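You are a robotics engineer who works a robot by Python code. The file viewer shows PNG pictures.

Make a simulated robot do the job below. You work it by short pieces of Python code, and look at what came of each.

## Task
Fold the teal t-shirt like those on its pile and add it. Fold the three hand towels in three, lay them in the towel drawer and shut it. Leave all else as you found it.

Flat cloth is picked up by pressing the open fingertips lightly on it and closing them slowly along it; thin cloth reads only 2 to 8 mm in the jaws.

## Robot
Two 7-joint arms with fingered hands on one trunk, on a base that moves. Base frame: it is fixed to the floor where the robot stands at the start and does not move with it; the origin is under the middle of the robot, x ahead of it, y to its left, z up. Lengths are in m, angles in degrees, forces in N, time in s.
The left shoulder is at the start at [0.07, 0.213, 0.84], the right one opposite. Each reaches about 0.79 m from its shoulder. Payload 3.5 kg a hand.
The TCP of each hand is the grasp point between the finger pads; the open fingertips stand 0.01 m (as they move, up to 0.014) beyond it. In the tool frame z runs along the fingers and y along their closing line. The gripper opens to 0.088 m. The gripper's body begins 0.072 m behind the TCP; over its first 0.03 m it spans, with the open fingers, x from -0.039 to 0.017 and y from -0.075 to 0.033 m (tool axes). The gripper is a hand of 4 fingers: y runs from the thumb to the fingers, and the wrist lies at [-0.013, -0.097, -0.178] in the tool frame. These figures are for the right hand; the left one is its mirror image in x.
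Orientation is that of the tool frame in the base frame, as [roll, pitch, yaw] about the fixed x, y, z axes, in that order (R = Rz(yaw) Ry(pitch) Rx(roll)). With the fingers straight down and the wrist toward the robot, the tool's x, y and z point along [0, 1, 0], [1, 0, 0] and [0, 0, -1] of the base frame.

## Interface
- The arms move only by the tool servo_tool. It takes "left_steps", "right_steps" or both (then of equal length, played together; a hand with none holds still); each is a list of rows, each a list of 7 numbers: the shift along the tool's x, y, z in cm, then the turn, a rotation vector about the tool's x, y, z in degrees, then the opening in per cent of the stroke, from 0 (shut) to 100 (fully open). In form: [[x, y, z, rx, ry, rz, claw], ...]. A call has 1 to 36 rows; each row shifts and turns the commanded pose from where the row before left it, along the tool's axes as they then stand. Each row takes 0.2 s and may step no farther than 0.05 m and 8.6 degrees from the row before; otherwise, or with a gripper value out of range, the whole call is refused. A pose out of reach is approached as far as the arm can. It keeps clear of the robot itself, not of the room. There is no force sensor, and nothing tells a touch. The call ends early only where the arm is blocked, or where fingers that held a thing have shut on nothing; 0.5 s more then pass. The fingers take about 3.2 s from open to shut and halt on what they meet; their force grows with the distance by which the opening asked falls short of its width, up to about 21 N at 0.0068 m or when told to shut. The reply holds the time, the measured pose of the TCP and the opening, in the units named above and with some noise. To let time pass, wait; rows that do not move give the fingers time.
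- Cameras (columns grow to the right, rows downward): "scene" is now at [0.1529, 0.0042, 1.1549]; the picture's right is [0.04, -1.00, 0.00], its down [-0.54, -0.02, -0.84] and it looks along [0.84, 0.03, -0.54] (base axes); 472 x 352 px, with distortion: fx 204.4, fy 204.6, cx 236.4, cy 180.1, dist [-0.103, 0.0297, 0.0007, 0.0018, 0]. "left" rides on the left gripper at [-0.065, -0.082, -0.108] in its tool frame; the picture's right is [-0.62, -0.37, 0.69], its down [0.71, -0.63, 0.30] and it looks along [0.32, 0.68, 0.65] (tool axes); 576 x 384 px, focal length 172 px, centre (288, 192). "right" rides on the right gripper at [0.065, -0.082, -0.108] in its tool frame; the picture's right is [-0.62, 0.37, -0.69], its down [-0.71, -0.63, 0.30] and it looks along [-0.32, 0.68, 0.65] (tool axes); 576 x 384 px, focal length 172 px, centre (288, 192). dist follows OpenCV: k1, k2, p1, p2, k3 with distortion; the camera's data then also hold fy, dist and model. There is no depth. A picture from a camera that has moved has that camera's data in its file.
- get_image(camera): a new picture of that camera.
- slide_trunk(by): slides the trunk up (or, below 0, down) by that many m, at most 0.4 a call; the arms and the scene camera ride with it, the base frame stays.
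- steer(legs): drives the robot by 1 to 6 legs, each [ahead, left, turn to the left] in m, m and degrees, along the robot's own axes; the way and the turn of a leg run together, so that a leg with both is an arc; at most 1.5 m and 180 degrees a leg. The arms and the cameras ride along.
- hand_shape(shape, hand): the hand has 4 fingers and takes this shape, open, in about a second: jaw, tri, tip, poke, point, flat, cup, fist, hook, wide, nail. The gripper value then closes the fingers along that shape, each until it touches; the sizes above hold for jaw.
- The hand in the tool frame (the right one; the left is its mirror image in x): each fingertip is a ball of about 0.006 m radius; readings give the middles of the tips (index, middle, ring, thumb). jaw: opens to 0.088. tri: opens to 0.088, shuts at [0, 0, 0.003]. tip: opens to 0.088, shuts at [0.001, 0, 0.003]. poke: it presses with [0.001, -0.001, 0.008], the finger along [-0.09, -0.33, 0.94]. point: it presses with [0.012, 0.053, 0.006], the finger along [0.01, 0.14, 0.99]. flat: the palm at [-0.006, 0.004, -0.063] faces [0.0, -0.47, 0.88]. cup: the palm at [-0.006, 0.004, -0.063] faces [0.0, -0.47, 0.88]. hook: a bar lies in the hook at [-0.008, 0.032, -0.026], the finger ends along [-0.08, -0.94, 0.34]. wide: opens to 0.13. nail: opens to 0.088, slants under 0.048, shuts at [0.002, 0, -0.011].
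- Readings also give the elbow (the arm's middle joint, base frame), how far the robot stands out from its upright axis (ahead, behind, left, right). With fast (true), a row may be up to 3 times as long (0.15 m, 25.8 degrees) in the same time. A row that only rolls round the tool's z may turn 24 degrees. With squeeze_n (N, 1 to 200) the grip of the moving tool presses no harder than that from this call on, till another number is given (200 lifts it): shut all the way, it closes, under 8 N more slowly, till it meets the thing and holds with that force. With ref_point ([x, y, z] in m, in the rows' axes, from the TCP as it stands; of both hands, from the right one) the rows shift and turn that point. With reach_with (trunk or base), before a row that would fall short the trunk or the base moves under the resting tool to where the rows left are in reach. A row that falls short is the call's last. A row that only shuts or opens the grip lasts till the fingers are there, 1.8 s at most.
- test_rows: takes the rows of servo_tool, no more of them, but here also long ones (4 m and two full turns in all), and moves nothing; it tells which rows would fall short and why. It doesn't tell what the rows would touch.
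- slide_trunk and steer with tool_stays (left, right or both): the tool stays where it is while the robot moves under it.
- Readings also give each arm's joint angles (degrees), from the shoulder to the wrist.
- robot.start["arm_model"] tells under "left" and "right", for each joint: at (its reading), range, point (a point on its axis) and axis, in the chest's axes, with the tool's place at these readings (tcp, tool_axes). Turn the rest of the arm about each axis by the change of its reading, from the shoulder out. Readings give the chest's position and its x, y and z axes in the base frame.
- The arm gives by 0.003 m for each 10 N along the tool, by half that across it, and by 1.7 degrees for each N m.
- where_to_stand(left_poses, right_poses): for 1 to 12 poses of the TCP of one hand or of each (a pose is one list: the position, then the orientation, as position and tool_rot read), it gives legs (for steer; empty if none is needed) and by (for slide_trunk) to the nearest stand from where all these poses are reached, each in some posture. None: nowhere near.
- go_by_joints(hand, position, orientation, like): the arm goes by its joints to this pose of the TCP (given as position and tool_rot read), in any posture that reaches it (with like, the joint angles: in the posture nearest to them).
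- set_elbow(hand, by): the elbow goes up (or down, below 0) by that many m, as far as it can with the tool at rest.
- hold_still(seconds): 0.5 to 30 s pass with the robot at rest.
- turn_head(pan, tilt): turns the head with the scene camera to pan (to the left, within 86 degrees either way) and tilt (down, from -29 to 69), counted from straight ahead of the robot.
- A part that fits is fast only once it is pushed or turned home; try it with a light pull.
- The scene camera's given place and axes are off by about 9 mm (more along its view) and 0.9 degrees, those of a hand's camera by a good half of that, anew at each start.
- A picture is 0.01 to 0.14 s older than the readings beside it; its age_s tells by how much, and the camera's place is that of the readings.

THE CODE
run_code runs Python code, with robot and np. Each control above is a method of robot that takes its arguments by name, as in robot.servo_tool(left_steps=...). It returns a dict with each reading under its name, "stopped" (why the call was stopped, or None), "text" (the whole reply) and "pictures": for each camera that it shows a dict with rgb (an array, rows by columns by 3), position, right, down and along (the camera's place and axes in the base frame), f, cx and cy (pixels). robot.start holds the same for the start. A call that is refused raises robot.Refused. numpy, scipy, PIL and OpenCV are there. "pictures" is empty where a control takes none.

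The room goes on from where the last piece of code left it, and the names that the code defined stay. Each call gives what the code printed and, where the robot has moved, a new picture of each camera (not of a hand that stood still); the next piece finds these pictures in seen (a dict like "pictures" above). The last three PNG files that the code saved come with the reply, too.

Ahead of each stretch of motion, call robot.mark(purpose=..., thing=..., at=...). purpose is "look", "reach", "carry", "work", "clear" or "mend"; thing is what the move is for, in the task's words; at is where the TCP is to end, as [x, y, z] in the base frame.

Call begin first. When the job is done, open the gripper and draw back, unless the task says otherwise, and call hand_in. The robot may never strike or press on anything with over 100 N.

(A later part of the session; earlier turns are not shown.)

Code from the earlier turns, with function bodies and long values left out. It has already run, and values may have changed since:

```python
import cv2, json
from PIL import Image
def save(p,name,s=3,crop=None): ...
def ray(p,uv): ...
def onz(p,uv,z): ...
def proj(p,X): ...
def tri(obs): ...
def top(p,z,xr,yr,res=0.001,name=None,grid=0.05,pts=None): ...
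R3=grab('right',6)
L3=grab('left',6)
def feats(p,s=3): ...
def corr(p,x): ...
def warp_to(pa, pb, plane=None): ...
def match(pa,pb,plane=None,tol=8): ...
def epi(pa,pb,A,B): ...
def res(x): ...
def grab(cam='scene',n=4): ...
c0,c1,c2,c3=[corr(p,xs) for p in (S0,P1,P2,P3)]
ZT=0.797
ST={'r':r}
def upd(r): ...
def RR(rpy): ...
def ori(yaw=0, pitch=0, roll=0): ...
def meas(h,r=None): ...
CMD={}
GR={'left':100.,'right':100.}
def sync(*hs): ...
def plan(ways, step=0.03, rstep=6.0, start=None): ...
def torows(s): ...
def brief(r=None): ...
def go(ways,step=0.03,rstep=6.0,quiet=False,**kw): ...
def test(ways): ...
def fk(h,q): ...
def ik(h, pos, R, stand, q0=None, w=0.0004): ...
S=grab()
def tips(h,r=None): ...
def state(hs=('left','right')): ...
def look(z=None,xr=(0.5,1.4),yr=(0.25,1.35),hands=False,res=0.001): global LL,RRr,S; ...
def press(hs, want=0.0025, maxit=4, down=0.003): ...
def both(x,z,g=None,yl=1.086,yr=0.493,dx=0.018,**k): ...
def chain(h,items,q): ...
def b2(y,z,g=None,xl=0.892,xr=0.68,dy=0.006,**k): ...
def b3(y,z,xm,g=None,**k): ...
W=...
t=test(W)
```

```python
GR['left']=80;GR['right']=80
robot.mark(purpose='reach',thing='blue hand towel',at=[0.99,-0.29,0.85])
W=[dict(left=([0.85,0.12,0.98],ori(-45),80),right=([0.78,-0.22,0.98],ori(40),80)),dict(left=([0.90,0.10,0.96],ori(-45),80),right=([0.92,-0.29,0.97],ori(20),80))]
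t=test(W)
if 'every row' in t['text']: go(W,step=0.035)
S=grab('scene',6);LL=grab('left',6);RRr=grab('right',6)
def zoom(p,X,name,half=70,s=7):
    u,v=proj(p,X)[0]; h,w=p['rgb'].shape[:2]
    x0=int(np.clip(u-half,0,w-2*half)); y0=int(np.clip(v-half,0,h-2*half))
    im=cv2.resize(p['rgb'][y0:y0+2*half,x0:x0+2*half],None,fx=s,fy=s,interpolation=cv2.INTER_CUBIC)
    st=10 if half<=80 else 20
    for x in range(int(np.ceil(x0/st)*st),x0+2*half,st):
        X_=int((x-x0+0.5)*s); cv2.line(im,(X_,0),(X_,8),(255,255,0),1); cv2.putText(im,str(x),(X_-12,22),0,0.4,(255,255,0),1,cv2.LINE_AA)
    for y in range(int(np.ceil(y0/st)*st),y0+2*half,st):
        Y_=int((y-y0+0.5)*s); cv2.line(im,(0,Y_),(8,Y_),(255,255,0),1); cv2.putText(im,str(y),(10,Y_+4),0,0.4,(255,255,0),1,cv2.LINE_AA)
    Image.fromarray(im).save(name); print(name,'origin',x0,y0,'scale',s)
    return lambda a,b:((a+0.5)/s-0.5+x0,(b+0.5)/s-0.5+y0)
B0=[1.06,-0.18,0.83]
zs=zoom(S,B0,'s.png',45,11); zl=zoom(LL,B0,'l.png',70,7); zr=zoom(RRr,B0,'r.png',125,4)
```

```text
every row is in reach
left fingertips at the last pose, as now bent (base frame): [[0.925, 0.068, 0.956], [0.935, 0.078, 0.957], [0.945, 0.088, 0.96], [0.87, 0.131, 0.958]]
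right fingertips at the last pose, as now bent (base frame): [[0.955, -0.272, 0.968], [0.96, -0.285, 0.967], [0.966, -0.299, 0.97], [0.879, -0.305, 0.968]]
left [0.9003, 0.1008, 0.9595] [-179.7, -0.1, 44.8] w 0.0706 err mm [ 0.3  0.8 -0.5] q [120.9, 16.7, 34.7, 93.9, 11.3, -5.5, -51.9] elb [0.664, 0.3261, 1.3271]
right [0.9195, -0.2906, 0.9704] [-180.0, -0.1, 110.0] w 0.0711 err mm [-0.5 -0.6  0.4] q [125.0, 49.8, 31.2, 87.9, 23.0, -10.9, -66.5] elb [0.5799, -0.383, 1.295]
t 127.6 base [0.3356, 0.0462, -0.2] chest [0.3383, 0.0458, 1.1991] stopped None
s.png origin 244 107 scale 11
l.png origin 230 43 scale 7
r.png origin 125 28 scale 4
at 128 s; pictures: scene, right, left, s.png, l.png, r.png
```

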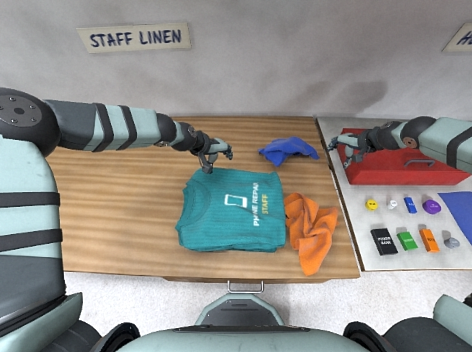

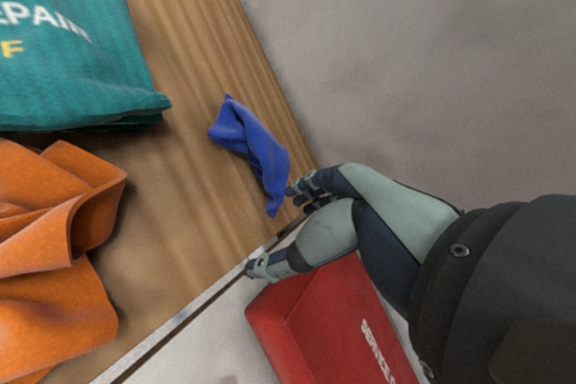

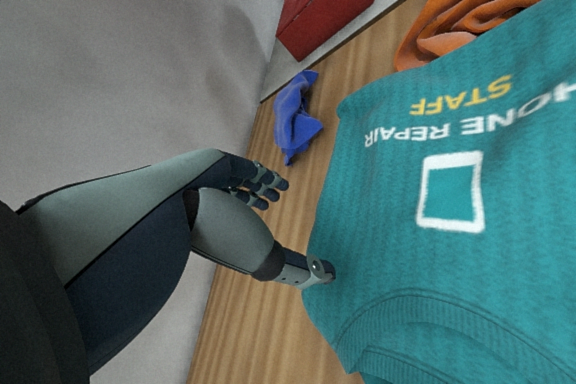

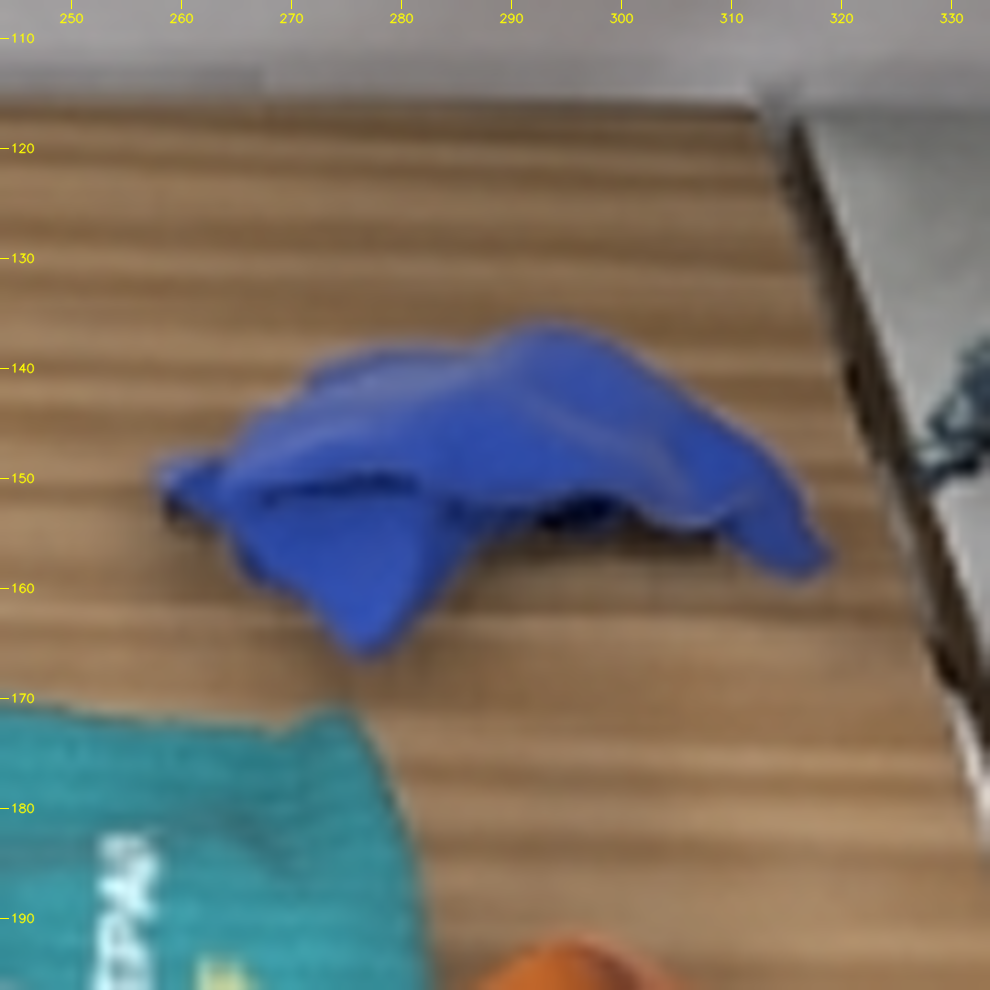

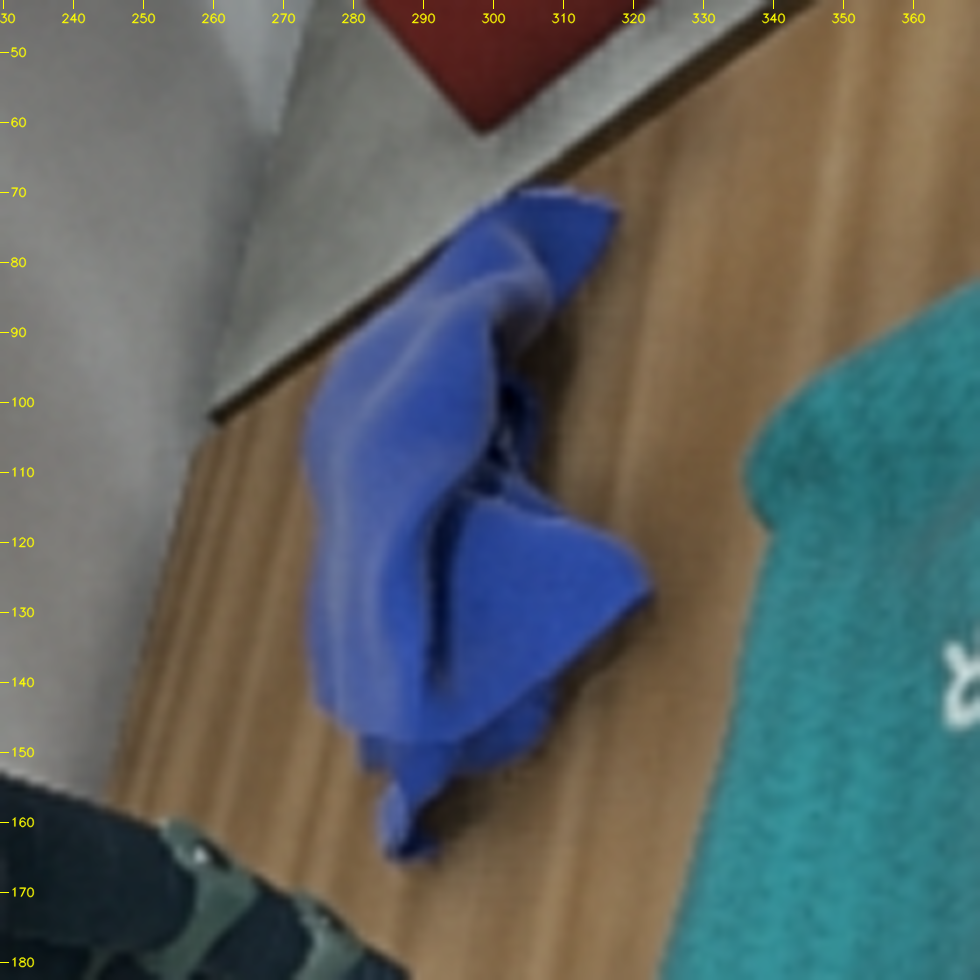

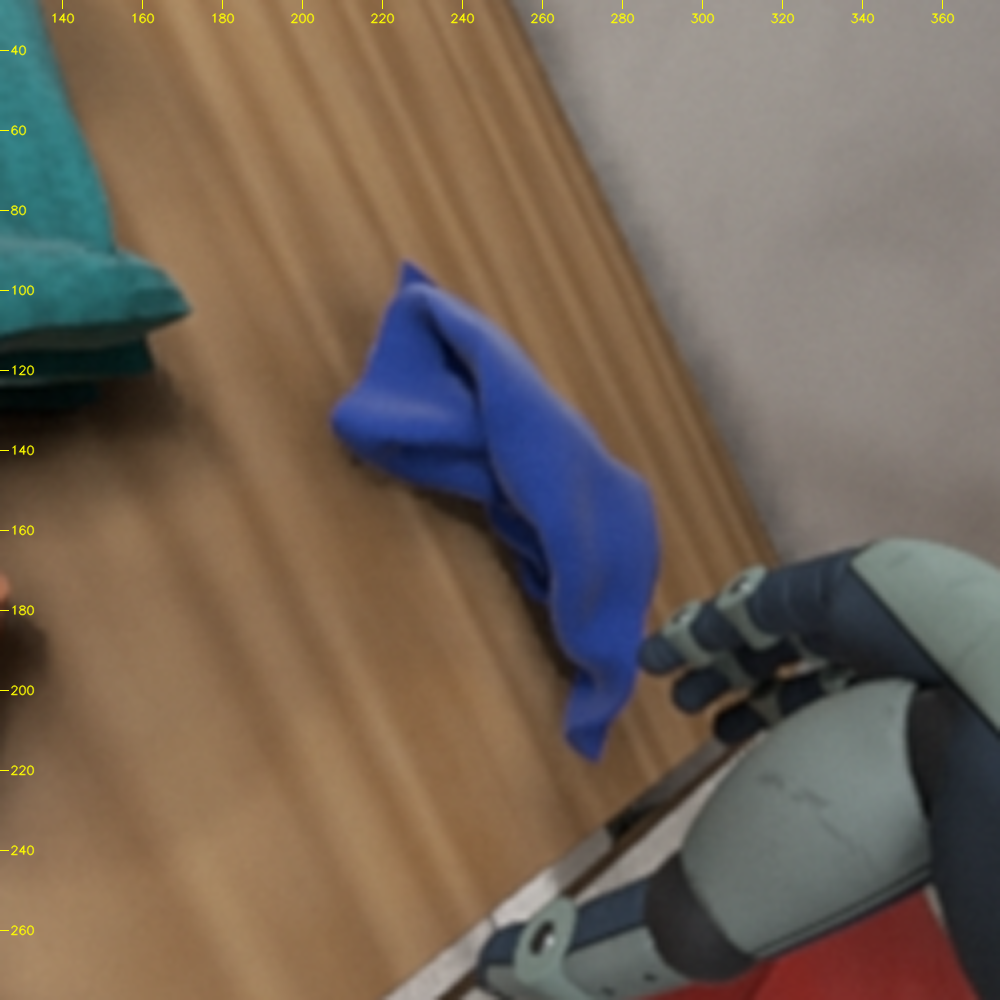

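```python
print('tip',tri([(S,zs(832,558)),(RRr,zr(598,758))]))
print('tip near',tri([(S,zs(790,578)),(RRr,zr(567,735)),(LL,zl(618,213))]))
print('neck',tri([(S,zs(715,520)),(RRr,zr(580,672)),(LL,zl(552,300))]))
print('fold',tri([(S,zs(365,658)),(RRr,zr(332,420)),(LL,zl(652,595))]))
print('left tip',tri([(S,zs(152,470)),(RRr,zr(408,262)),(LL,zl(390,855))]))
print('top',tri([(S,zs(540,325)),(RRr,zr(648,480))]))
zs2=zoom(S,[0.72,-0.2,0.83],'s.png',50,10)
top(S,0.81,(0.55,1.2),(-0.4,0.0),res=0.0006,name='t.png');
save(RRr,'r.png',2.5)
```

```text
tip (array([ 1.0515, -0.3154,  0.8097]), [0.0022, 0.0022])
tip near (array([ 1.0321, -0.293 ,  0.8214]), [0.0038, 0.0023, 0.0018])
neck (array([ 1.0589, -0.2696,  0.8223]), [0.0032, 0.0022, 0.0013])
fold (array([ 0.9991, -0.1231,  0.817 ]), [0.0033, 0.0038, 0.0017])
left tip (array([ 1.0823, -0.0478,  0.8276]), [0.001, 0.0012, 0.0012])
top (array([ 1.1207, -0.1987,  0.8685]), [0.0016, 0.0016])
s.png origin 261 178 scale 10
at 128 s; pictures: s.png, t.png, r.png
```

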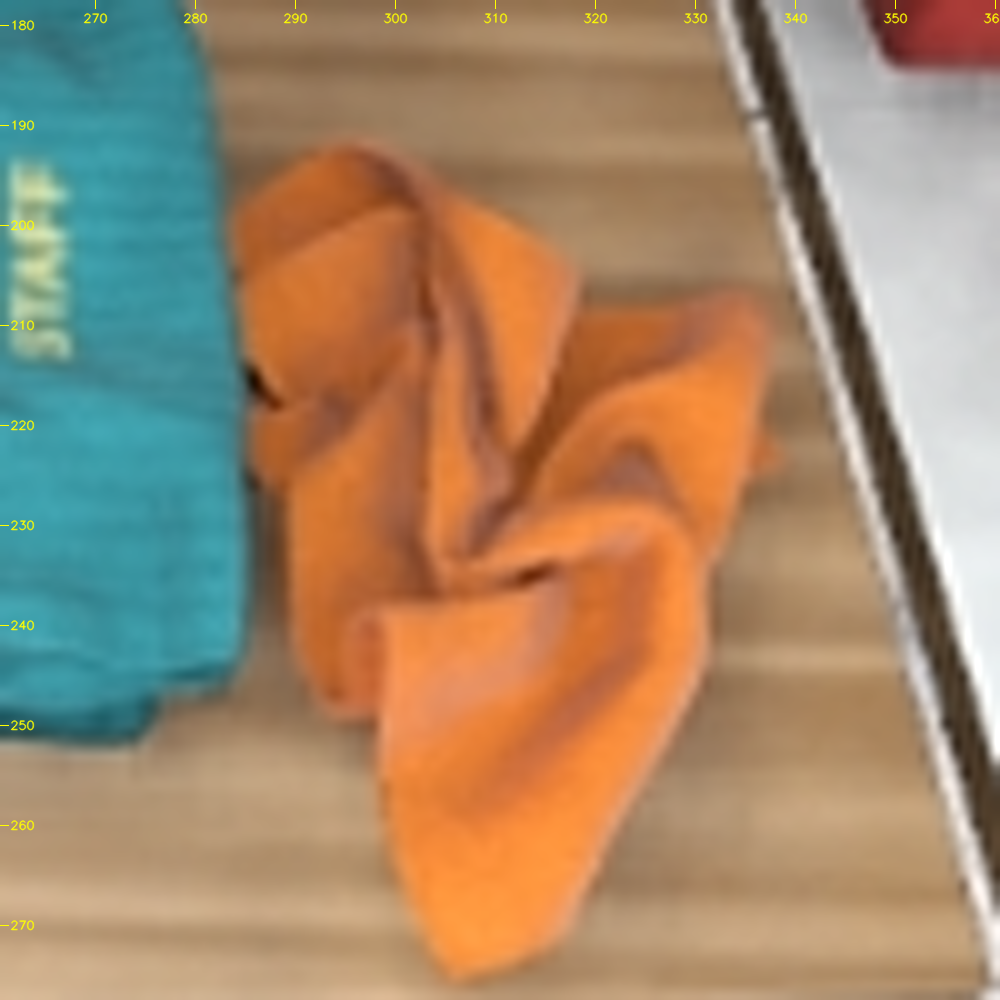

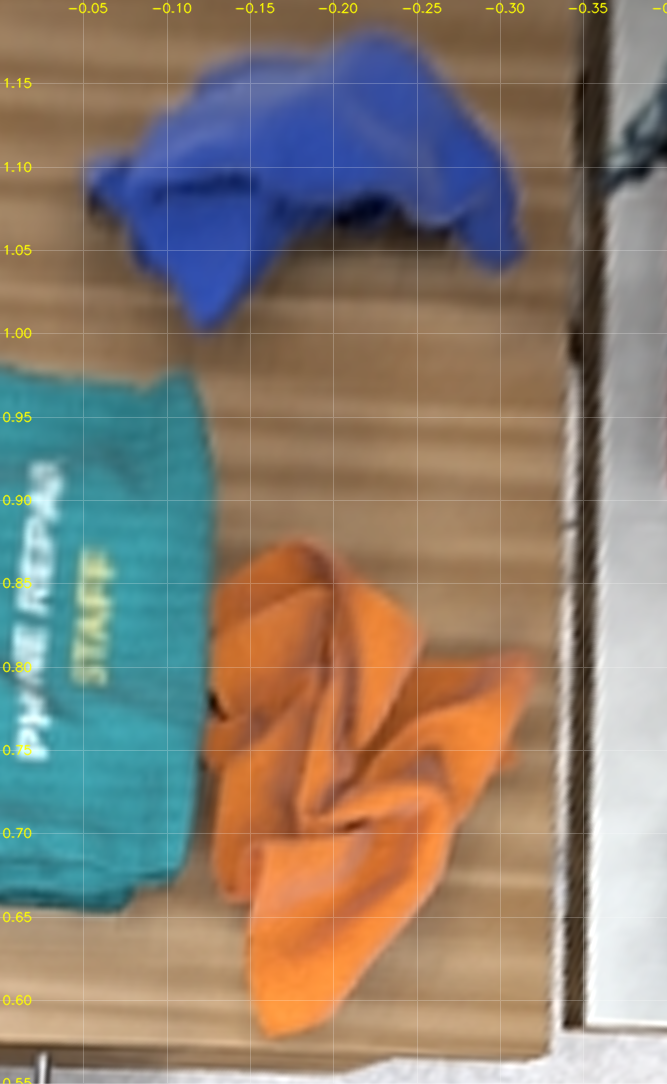

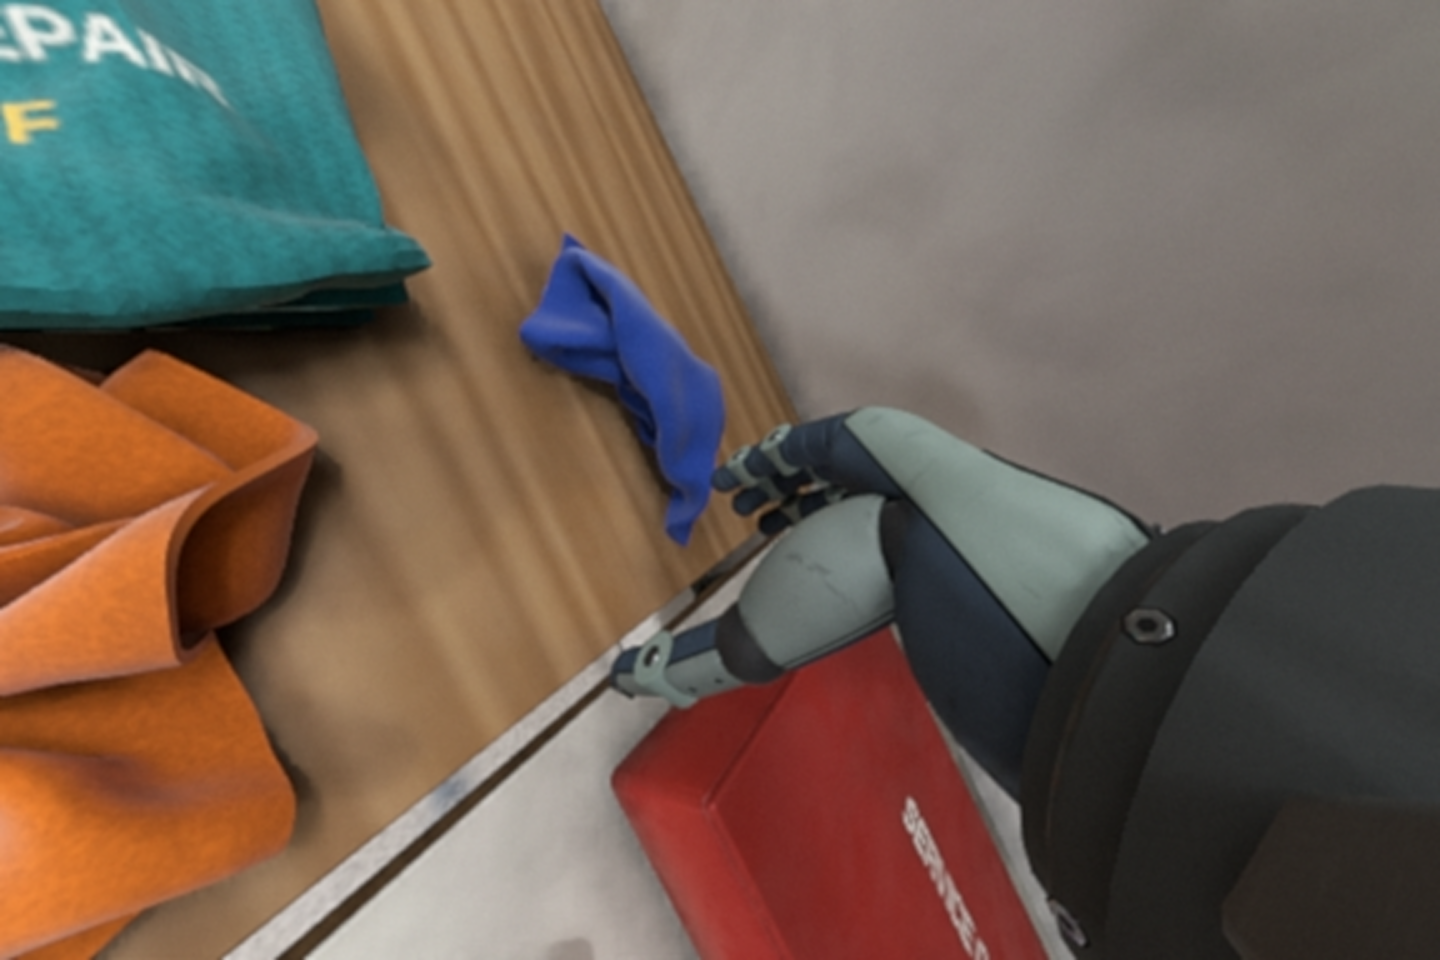

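```python
# handle from the earlier standing pictures
cl=L3; cr=R3
def s3(a,b): return ((a+.5)/3-.5,(b+.5)/3-.5)
print('bar left',tri([(c0,s3(652,724)),(c3,s3(657,703)),(S,s3(689,874)),(cl,(1062/2.5,418/2.5))]))
print('bar right',tri([(c0,s3(775,730)),(c3,s3(738,705)),(S,s3(789,875)),(cl,(1277/2.5,240/2.5))]))
print('foot left',tri([(c0,s3(655,699)),(c3,s3(657,683)),(cl,(1010/2.5,397/2.5))]))
print('foot right',tri([(c0,s3(776,703)),(c3,s3(739,684)),(cl,(1202/2.5,222/2.5))]))
print('corner',tri([(c0,s3(447,725)),(cl,(806/2.5,621/2.5))]),tri([(c0,s3(996,748)),(c3,s3(897,704))]))
print(onz(S,[s3(1080,830),s3(120,808),s3(945,352),s3(85,366)],ZT))
```

```text
bar left (array([0.5495, 0.0756, 0.6981]), [0.0045, 0.0042, 0.0023, 0.007])
bar right (array([ 0.5453, -0.038 ,  0.7002]), [0.0055, 0.005, 0.0033, 0.007])
foot left (array([0.5793, 0.0776, 0.6992]), [0.0037, 0.0034, 0.0049])
foot right (array([ 0.5741, -0.0392,  0.7045]), [0.0053, 0.0036, 0.0061])
corner (array([0.5922, 0.3125, 0.6276]), [0.0026, 0.0026]) (array([ 0.5808, -0.2799,  0.6205]), [0.0012, 0.0012])
[[ 0.5695 -0.3356  0.797 ]
 [ 0.596   0.7112  0.797 ]
 [ 1.3389 -0.3699  0.797 ]
 [ 1.3806  1.2454  0.797 ]]
at 128 s; pictures: none, as the robot has not moved
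```

```python
robot.mark(purpose='reach',thing='towel drawer',at=[0.545,0.02,0.70])
upd(robot.steer(legs=[[-0.35,0.15,-1.2]])); sync(); brief()
OH=ori(-1.45,38)
W=[dict(right=([0.49,-0.03,0.86],ori(5,22),45),left=([0.52,0.36,0.96],ori(-35),80)),dict(right=([0.495,0.014,0.755],OH,36),left=([0.50,0.42,0.96],ori(-30),80))]
t=test(W+[dict(right=([0.548,0.014,0.695],OH,36)),dict(right=([0.22,0.022,0.695],OH,36))])
if 'every row' in t['text']: go(W,step=0.03)
S=grab('scene',4);LL=grab('left',4);RRr=grab('right',4)
zs=zoom(S,[0.55,0.02,0.7],'s.png',60,8); save(RRr,'r.png',2.5)
```

```text
left [0.5506, 0.2473, 0.9594] [-179.7, -0.1, 43.5] w 0.0706 err mm [0. 0. 0.] q [120.9, 16.7, 34.7, 93.8, 11.4, -5.6, -51.9] elb [0.3201, 0.4781, 1.3261]
right [0.5603, -0.1447, 0.9709] [-180.0, -0.1, 108.7] w 0.0711 err mm [0. 0. 0.] q [124.9, 49.7, 31.2, 87.8, 23.0, -11.0, -66.5] elb [0.2191, -0.2289, 1.2952]
t 130.7 base [-0.0216, 0.2041, -1.6] chest [-0.0133, 0.2054, 1.1993] stopped None
every row is in reach
left fingertips at the last pose, as now bent (base frame): [[0.532, 0.395, 0.957], [0.539, 0.407, 0.958], [0.546, 0.419, 0.961], [0.463, 0.441, 0.958]]
right fingertips at the last pose, as now bent (base frame): [[0.254, 0.027, 0.718], [0.254, 0.013, 0.717], [0.253, -0.002, 0.72], [0.189, 0.023, 0.667]]
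left [0.4989, 0.4205, 0.9606] [179.8, 0.2, 60.1] w 0.0706 err mm [-1.1  0.5  0.6] q [135.7, 42.3, 19.0, 113.9, 13.3, 3.5, -57.0] elb [0.2408, 0.6029, 1.3399]
right [0.4951, 0.0152, 0.7553] [142.1, 0.2, 88.8] w 0.033 err mm [0.1 1.2 0.3] q [61.7, 24.6, 28.8, 82.5, -77.0, 61.0, -101.3] elb [0.2721, -0.125, 1.0461]
t 133.6 base [-0.0216, 0.2041, -1.6] chest [-0.0136, 0.2068, 1.1984] stopped None
s.png origin 216 139 scale 8
at 134 s; pictures: scene, right, left, s.png, r.png
```

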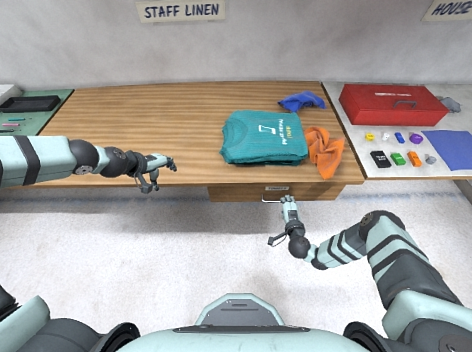

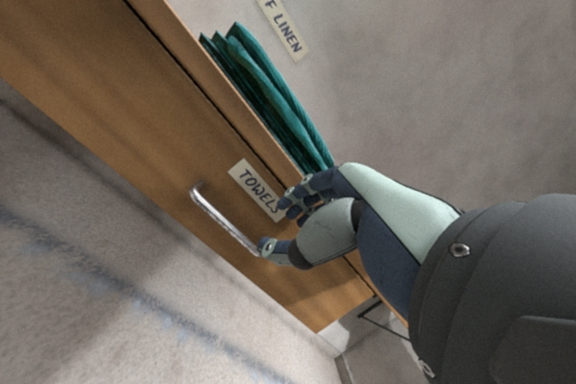

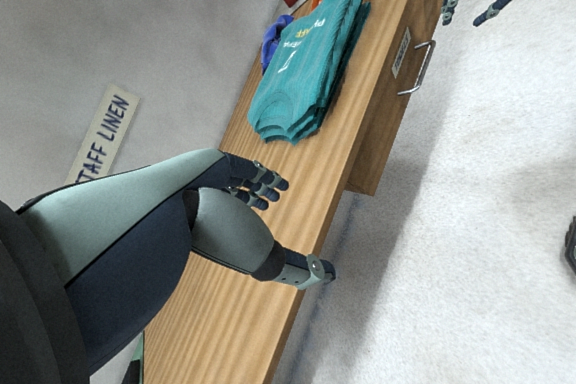

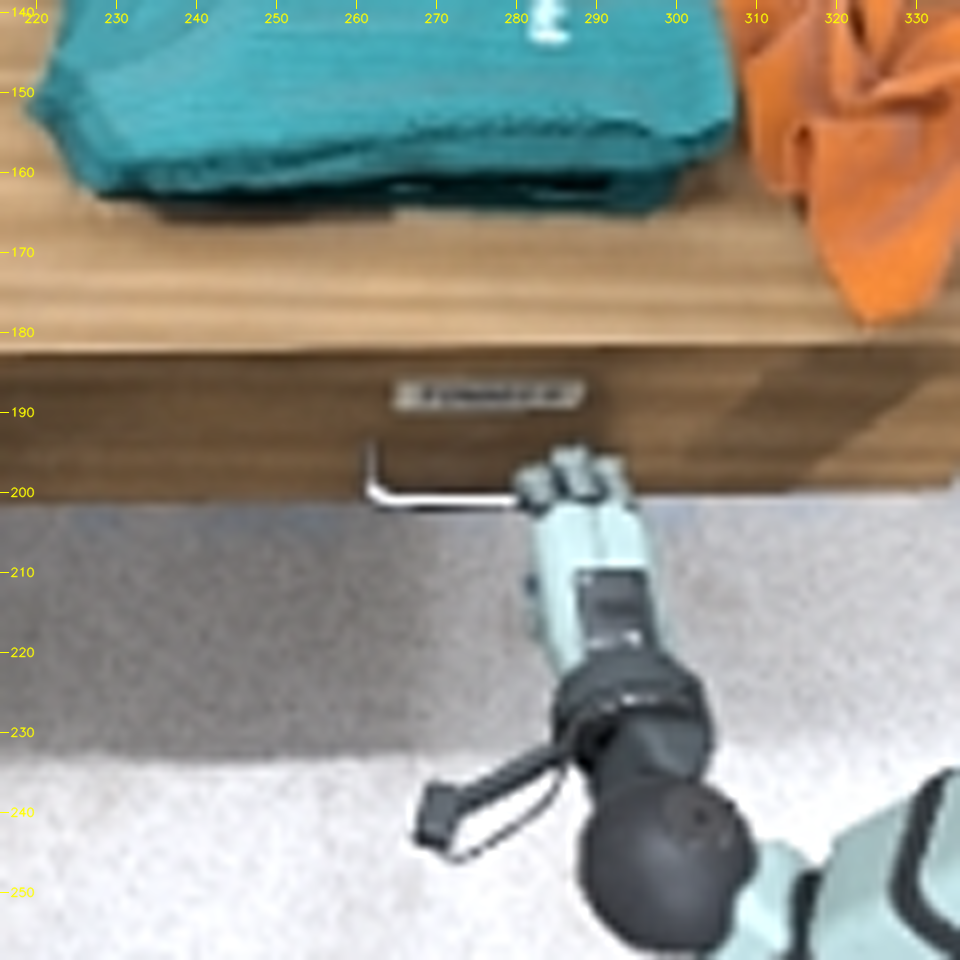

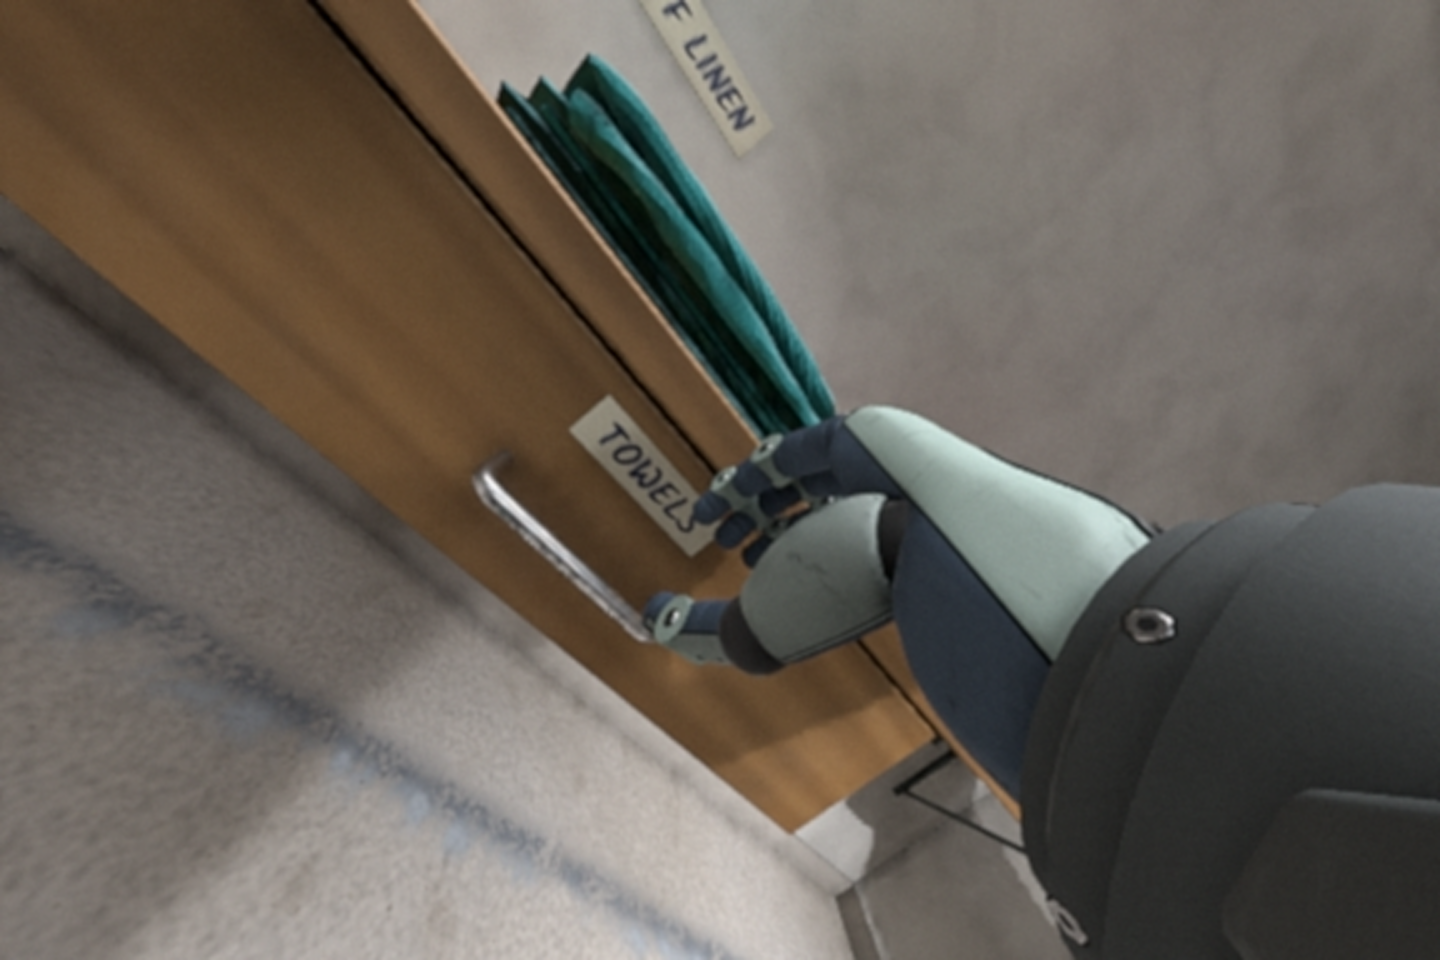

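```python
zl=zoom(LL,[0.55,0.02,0.7],'l.png',50,9); zr=zoom(RRr,[0.55,0.02,0.7],'r.png',70,7)
print(tri([(S,(262.2,200.2)),(RRr,(191.5,193.5)),(LL,(412,92.5))]))
print(tri([(S,(262.2,200.2)),(RRr,(191.5,193.5))]))
print(tri([(RRr,(191.5,193.5)),(LL,(412,92.5))]))
print(tri([(S,(261.8,194.5)),(RRr,(201.5,184)),(LL,(399,94))]))
```

```text
l.png origin 371 18 scale 9
r.png origin 168 156 scale 7
(array([0.5522, 0.0805, 0.695 ]), [0.0019, 0.0039, 0.0048])
(array([0.5559, 0.0816, 0.6889]), [0.0002, 0.0002])
(array([0.5523, 0.0793, 0.6945]), [0.0043, 0.0043])
(array([0.5778, 0.0805, 0.699 ]), [0.0015, 0.0043, 0.0045])
at 134 s; pictures: l.png, r.png
```

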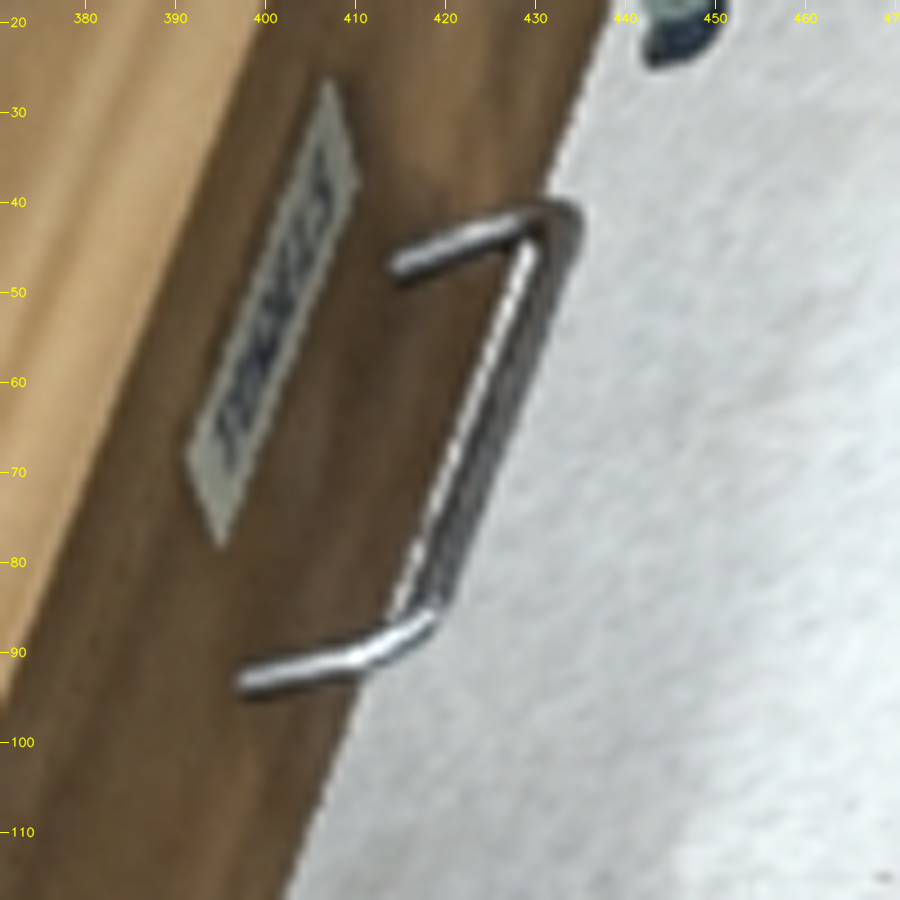

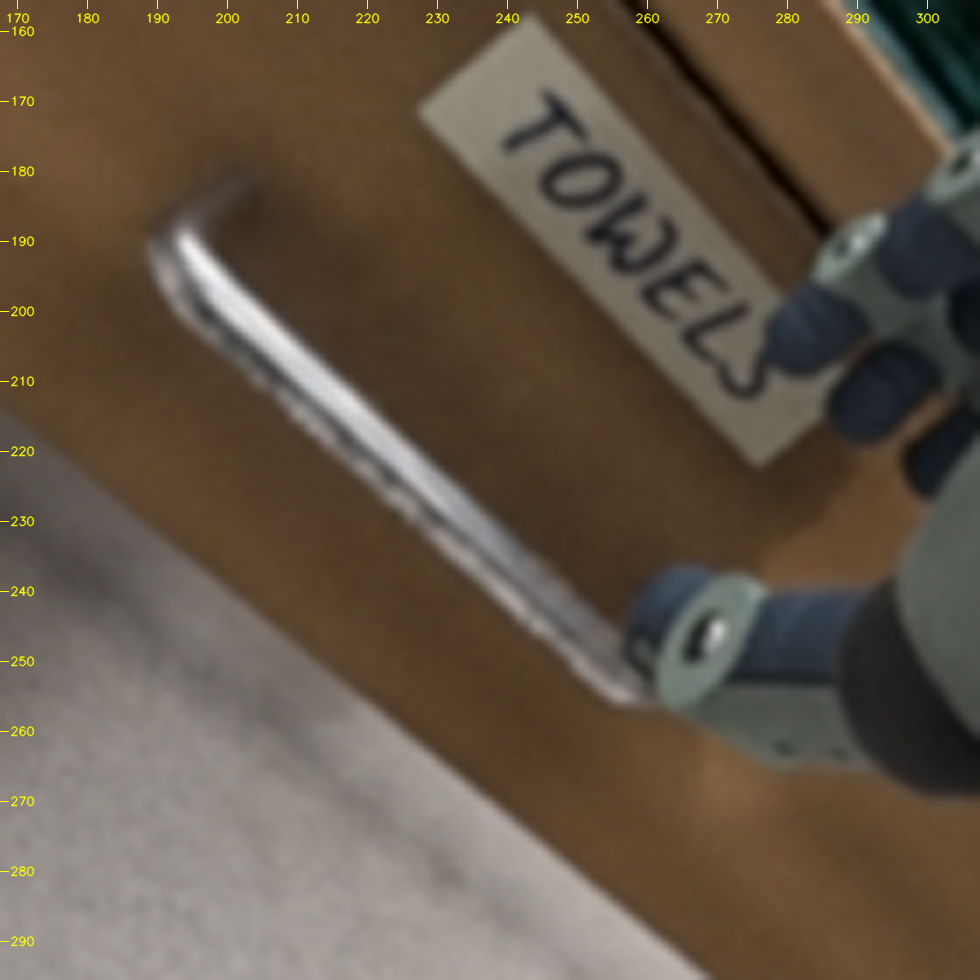

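```python
d=ray(RRr,(225,222))[0]; print(RRr['position']+d*(0.546-RRr['position'][0])/d[0])
go([dict(right=([0.519,0.027,0.729],OH,30),step=0.015),dict(right=([0.549,0.027,0.691],OH,30),step=0.01)])
RRr=grab('right',3); zr=zoom(RRr,CMD['right'][0],'r.png',70,7)
go([dict(right=(None,None,0),n=5)]); state(['right'])
RRr=grab('right',3); zr=zoom(RRr,CMD['right'][0],'r2.png',70,7)
```

```text
[0.546  0.0357 0.6948]
left [0.499, 0.4204, 0.9606] [179.8, 0.2, 60.1] w 0.0706 err mm [-1.   0.4  0.6] q [135.7, 42.3, 19.0, 114.0, 13.3, 3.5, -57.0] elb [0.2408, 0.6029, 1.3399]
right [0.5484, 0.0276, 0.6911] [142.1, 0.1, 88.7] w 0.0288 err mm [-0.6  0.6  0.1] q [52.1, 17.9, 39.8, 55.2, -49.4, 51.4, -76.9] elb [0.2559, -0.088, 1.0049]
t 135.7 base [-0.0216, 0.2041, -1.6] chest [-0.0134, 0.2068, 1.1984] stopped None
r.png origin 213 153 scale 7
left [0.4991, 0.4206, 0.9604] [179.8, 0.2, 60.1] w 0.0706 err mm [-0.9  0.6  0.4] q [135.6, 42.2, 19.0, 113.8, 13.2, 3.5, -57.0] elb [0.2421, 0.6029, 1.3399]
right [0.5503, 0.0281, 0.6942] [141.8, 0.1, 88.6] w 0.0137 err mm [1.3 1.1 3.2] q [52.5, 18.0, 39.9, 55.4, -49.5, 51.6, -77.1] elb [0.2569, -0.0879, 1.006]
t 138.0 base [-0.0216, 0.2041, -1.6] chest [-0.0138, 0.2071, 1.1984] stopped None
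right cmd z 0.6910 err [1.3 1.1 3.2] rot [-0.2 -0.  -0.1] tipz [0.6988 0.6992 0.702  0.6896] w 0.0137
r2.png origin 211 157 scale 7
at 138 s; pictures: scene, right, r.png, r2.png
```

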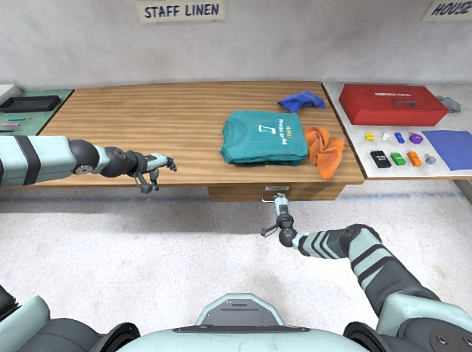

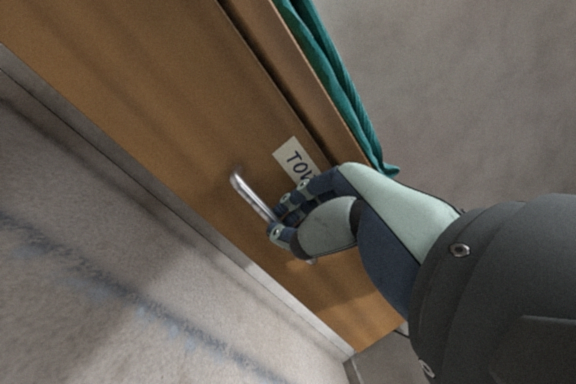

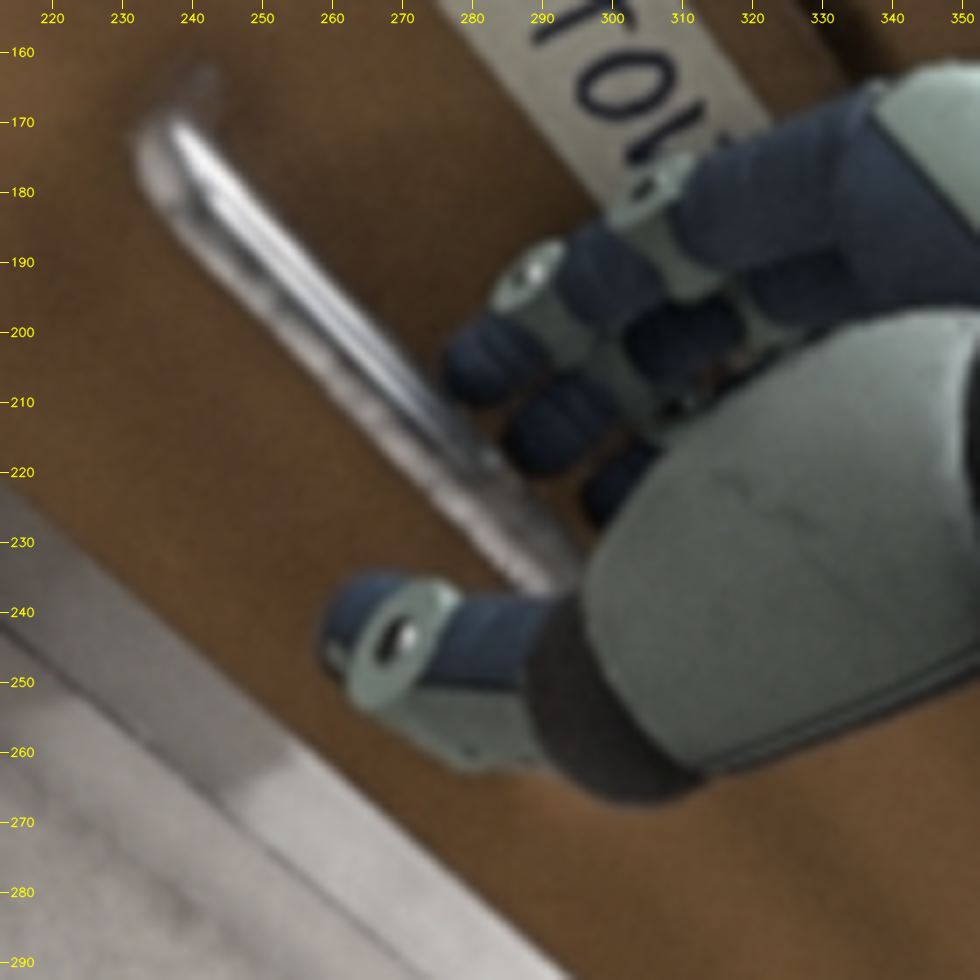

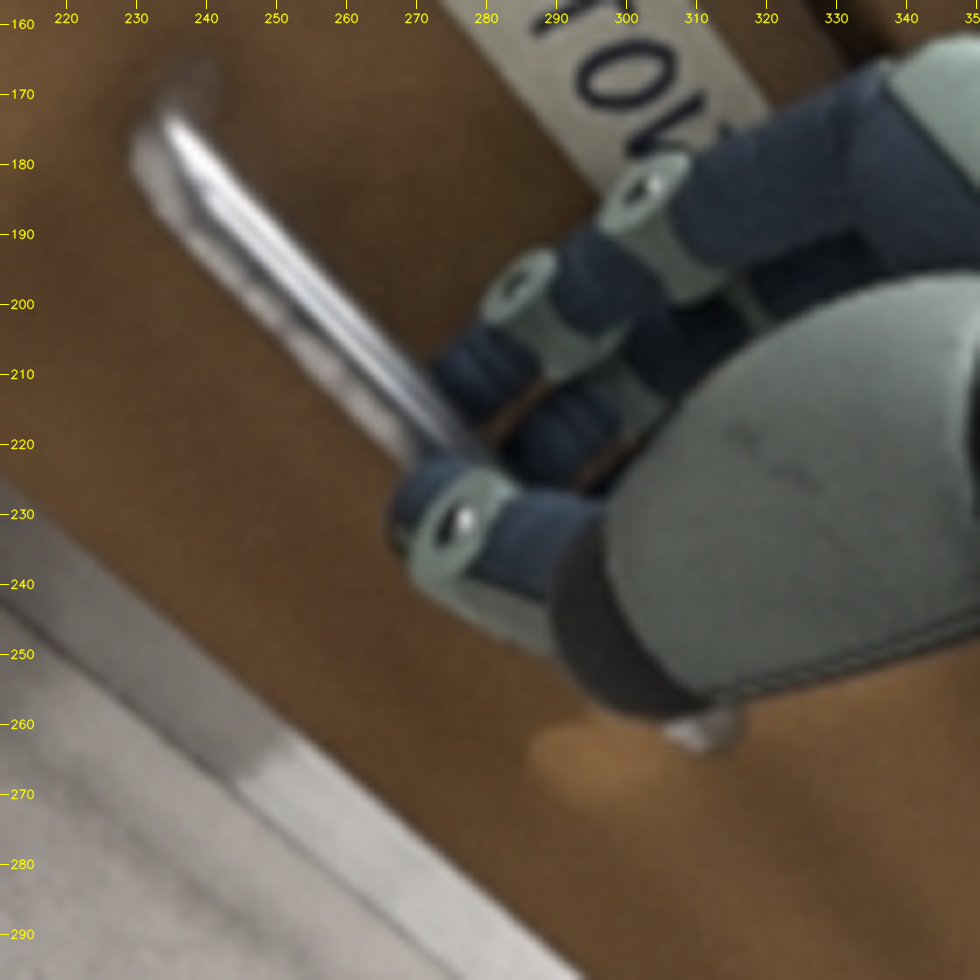

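```python
robot.mark(purpose='work',thing='towel drawer',at=[0.23,0.035,0.693])
U=np.array([-np.cos(np.radians(1.45)),np.sin(np.radians(1.45)),0]); H0=np.array([0.549,0.0275,0.693])
go([dict(right=(H0+U*0.02,),step=0.007),dict(right=(H0+U*0.2,),step=0.02)]); state(['right'])
S=grab(); zs=zoom(S,[0.5,0.02,0.7],'s.png',80,6)
```

```text
!! time: 139.5
left_position: [0.4988, 0.4204, 0.9608]
left_tool_rot: [179.8, 0.2, 60.1]
left_gripper_width: 0.0706
left_shape: jaw
left_fingertips: [[-0.0055, 0.0409, 0.0041], [0.0085, 0.0412, 0.0034], [0.0228, 0.0409, -0.0007], [-0.0002, -0.0426, 0.0021]]
left_joint angles: [135.6, 42.2, 19.0, 113.9, 13.2, 3.5, -57.0]
left_elbow: [0.2411, 0.603, 1.3399]
right_position: [0.4771, 0.0305, 0.6936]
right_tool_rot: [142.1, 0.1, 88.8]
right_gripper_width: 0.0
right_shape: jaw
right_fingertips: [[0.0049, 0.0039, 0.0041], [-0.0095, 0.003, 0.0041], [-0.0227, 0.0057, 0.0014], [-0.0001, -0.005, 0.0027]]
right_joint angles: [50.8, 18.4, 29.8, 66.3, -71.5, 60.9, -91.7]
right_elbow: [0.248, -0.0941, 0.9999]
left [0.4988, 0.4204, 0.9608] [179.8, 0.2, 60.1] w 0.0706 err mm [-1.2  0.4  0.8] q [135.6, 42.2, 19.0, 113.9, 13.2, 3.5, -57.0] elb [0.2411, 0.603, 1.3399]
right [0.4771, 0.0305, 0.6936] [142.1, 0.1, 88.8] w 0.0 err mm [128.   -2.1   0.6] q [50.8, 18.4, 29.8, 66.3, -71.5, 60.9, -91.7] elb [0.248, -0.0941, 0.9999]
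t 139.5 base [-0.0216, 0.2041, -1.6] chest [-0.014, 0.2068, 1.1988] stopped stopped in row 6 (right hand): the held thing left the tool; the commanded pose is now the measured one
right cmd z 0.6936 err [0. 0. 0.] rot [0. 0. 0.] tipz [0.6928 0.6922 0.696  0.6884] w 0.0
s.png origin 198 130 scale 6
at 140 s; pictures: scene, right, s.png
```

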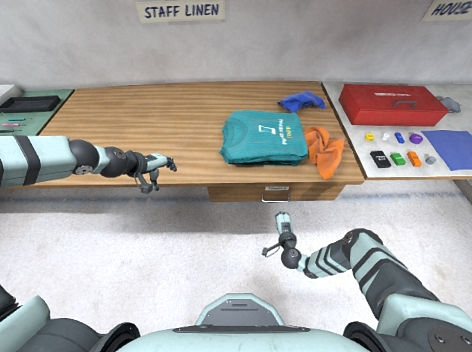

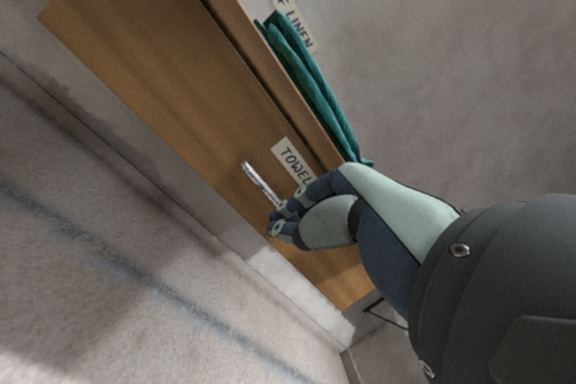

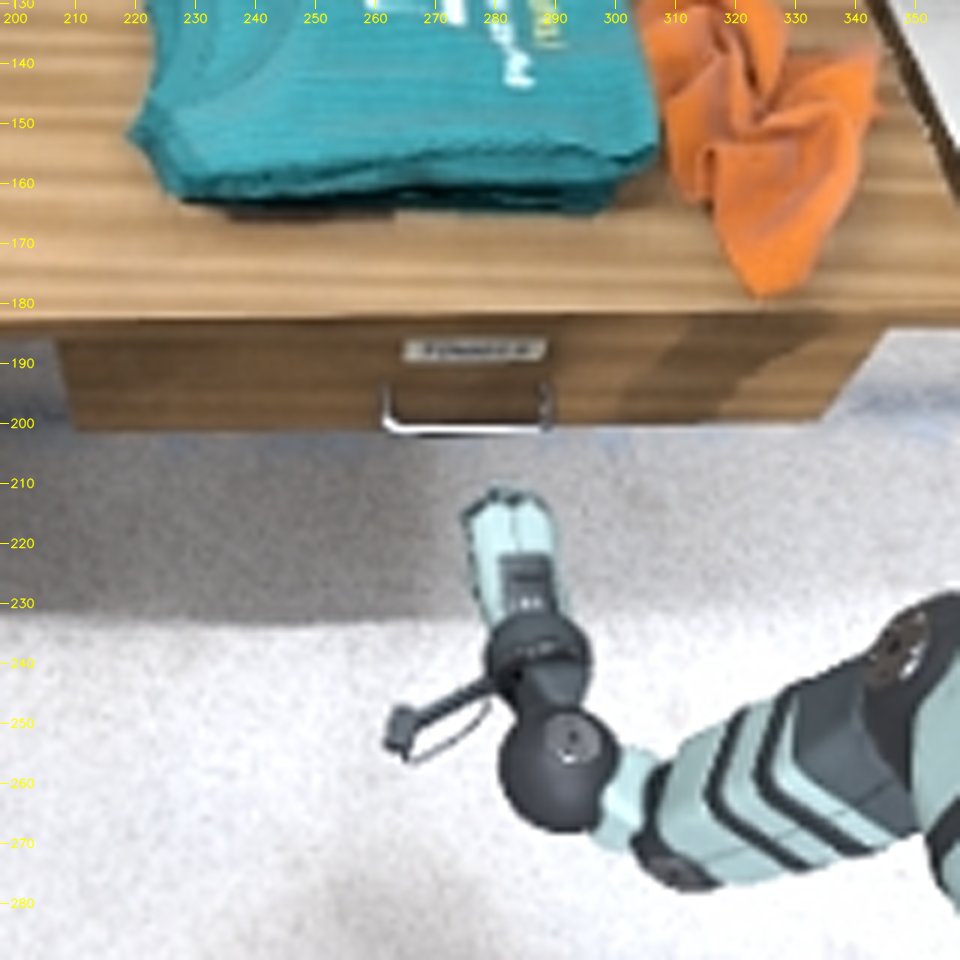

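```python
OH=ori(-1.45,55)
def hooktcp(bar,R): return np.array(bar)-R.apply([-0.008,0.032,-0.026])
BAR=np.array([0.546,0.022,0.696]); T0=hooktcp(BAR,OH); print(T0)
for cz in (1.1,1.03):
    st=(-0.0216,0.2041,-1.6,cz)
    chain('right',[(T0+[0,0,0.04],OH,st),(T0,OH,st),(T0+U*0.1,OH,st),(T0+U*0.2,OH,st),(T0+U*0.32,OH,st)],ST['r']['right_joint angles'])
robot.mark(purpose='mend',thing='towel drawer',at=list(map(float,T0)))
r=upd(robot.hand_shape(shape='hook',hand='right')); GR['right']=100; print(r['right_fingertips'],r['right_gripper_width'],r['right_position'])
r=upd(robot.slide_trunk(by=-0.14,tool_stays='both')); sync(); brief()
S=grab(); zs=zoom(S,[0.5,0.02,0.7],'s.png',80,6)
```

```text
[0.5491 0.0299 0.6549]
right [0.5491 0.0299 0.6949] (array([  54.,   18.,   37.,   60.,  -82.,   55., -103.]), 0.0, array([ 0.25, -0.09,  0.91]))
right [0.5491 0.0299 0.6549] (array([ 46.,  14.,  39.,  44., -74.,  52., -92.]), 0.0, array([ 0.23, -0.07,  0.88]))
right [0.4492 0.0325 0.6549] (array([  20.,   26.,   84.,   70.,  -82.,   15., -132.]), 0.0, array([ 0.13, -0.12,  0.84]))
right [0.3492 0.035  0.6549] (array([  -1.,   29.,  100.,   84.,  -82.,   -4., -145.]), 0.0, array([ 0.04, -0.13,  0.83]))
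right [0.2292 0.038  0.6549] (array([ -24.,   27.,  111.,   89.,  -82.,  -23., -149.]), 0.0, array([-0.07, -0.12,  0.85]))
right [0.5491 0.0299 0.6949] (array([  53.,   31.,   59.,   83.,  -82.,   42., -127.]), 0.0, array([ 0.24, -0.15,  0.86]))
right [0.5491 0.0299 0.6549] (array([  48.,   27.,   60.,   72.,  -80.,   40., -120.]), 0.0, array([ 0.23, -0.13,  0.84]))
right [0.4492 0.0325 0.6549] (array([  22.,   35.,   87.,   94.,  -82.,   17., -147.]), 0.0, array([ 0.13, -0.16,  0.79]))
right [0.3492 0.035  0.6549] (array([  -1.,   37.,   99.,  107.,  -82.,   -0., -160.]), 0.0, array([ 0.04, -0.17,  0.78]))
right [0.2292 0.038  0.6549] (array([ -26.,   36.,  107.,  111.,  -82.,  -21., -164.]), 0.0, array([-0.07, -0.16,  0.8 ]))
[[0.0067, 0.0302, -0.0133], [-0.0094, 0.0334, -0.0064], [-0.0238, 0.0306, -0.0105], [0.0382, 0.0422, -0.0354]] 0.04 [0.4775, 0.0305, 0.6933]
left [0.4995, 0.4209, 0.9622] [179.8, 0.2, 60.2] w 0.0706 err mm [0. 0. 0.] q [156.5, 40.3, 21.2, 112.3, 24.4, -15.4, -49.8] elb [0.182, 0.5962, 1.263]
right [0.4767, 0.0297, 0.695] [142.2, 0.1, 88.6] w 0.04 err mm [0. 0. 0.] q [55.0, 37.5, 53.7, 105.1, -84.5, 51.7, -136.9] elb [0.235, -0.1759, 0.905]
t 144.7 base [-0.0216, 0.2041, -1.6] chest [-0.0147, 0.2064, 1.061] stopped None
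s.png origin 204 112 scale 6
at 145 s; pictures: scene, right, s.png
```

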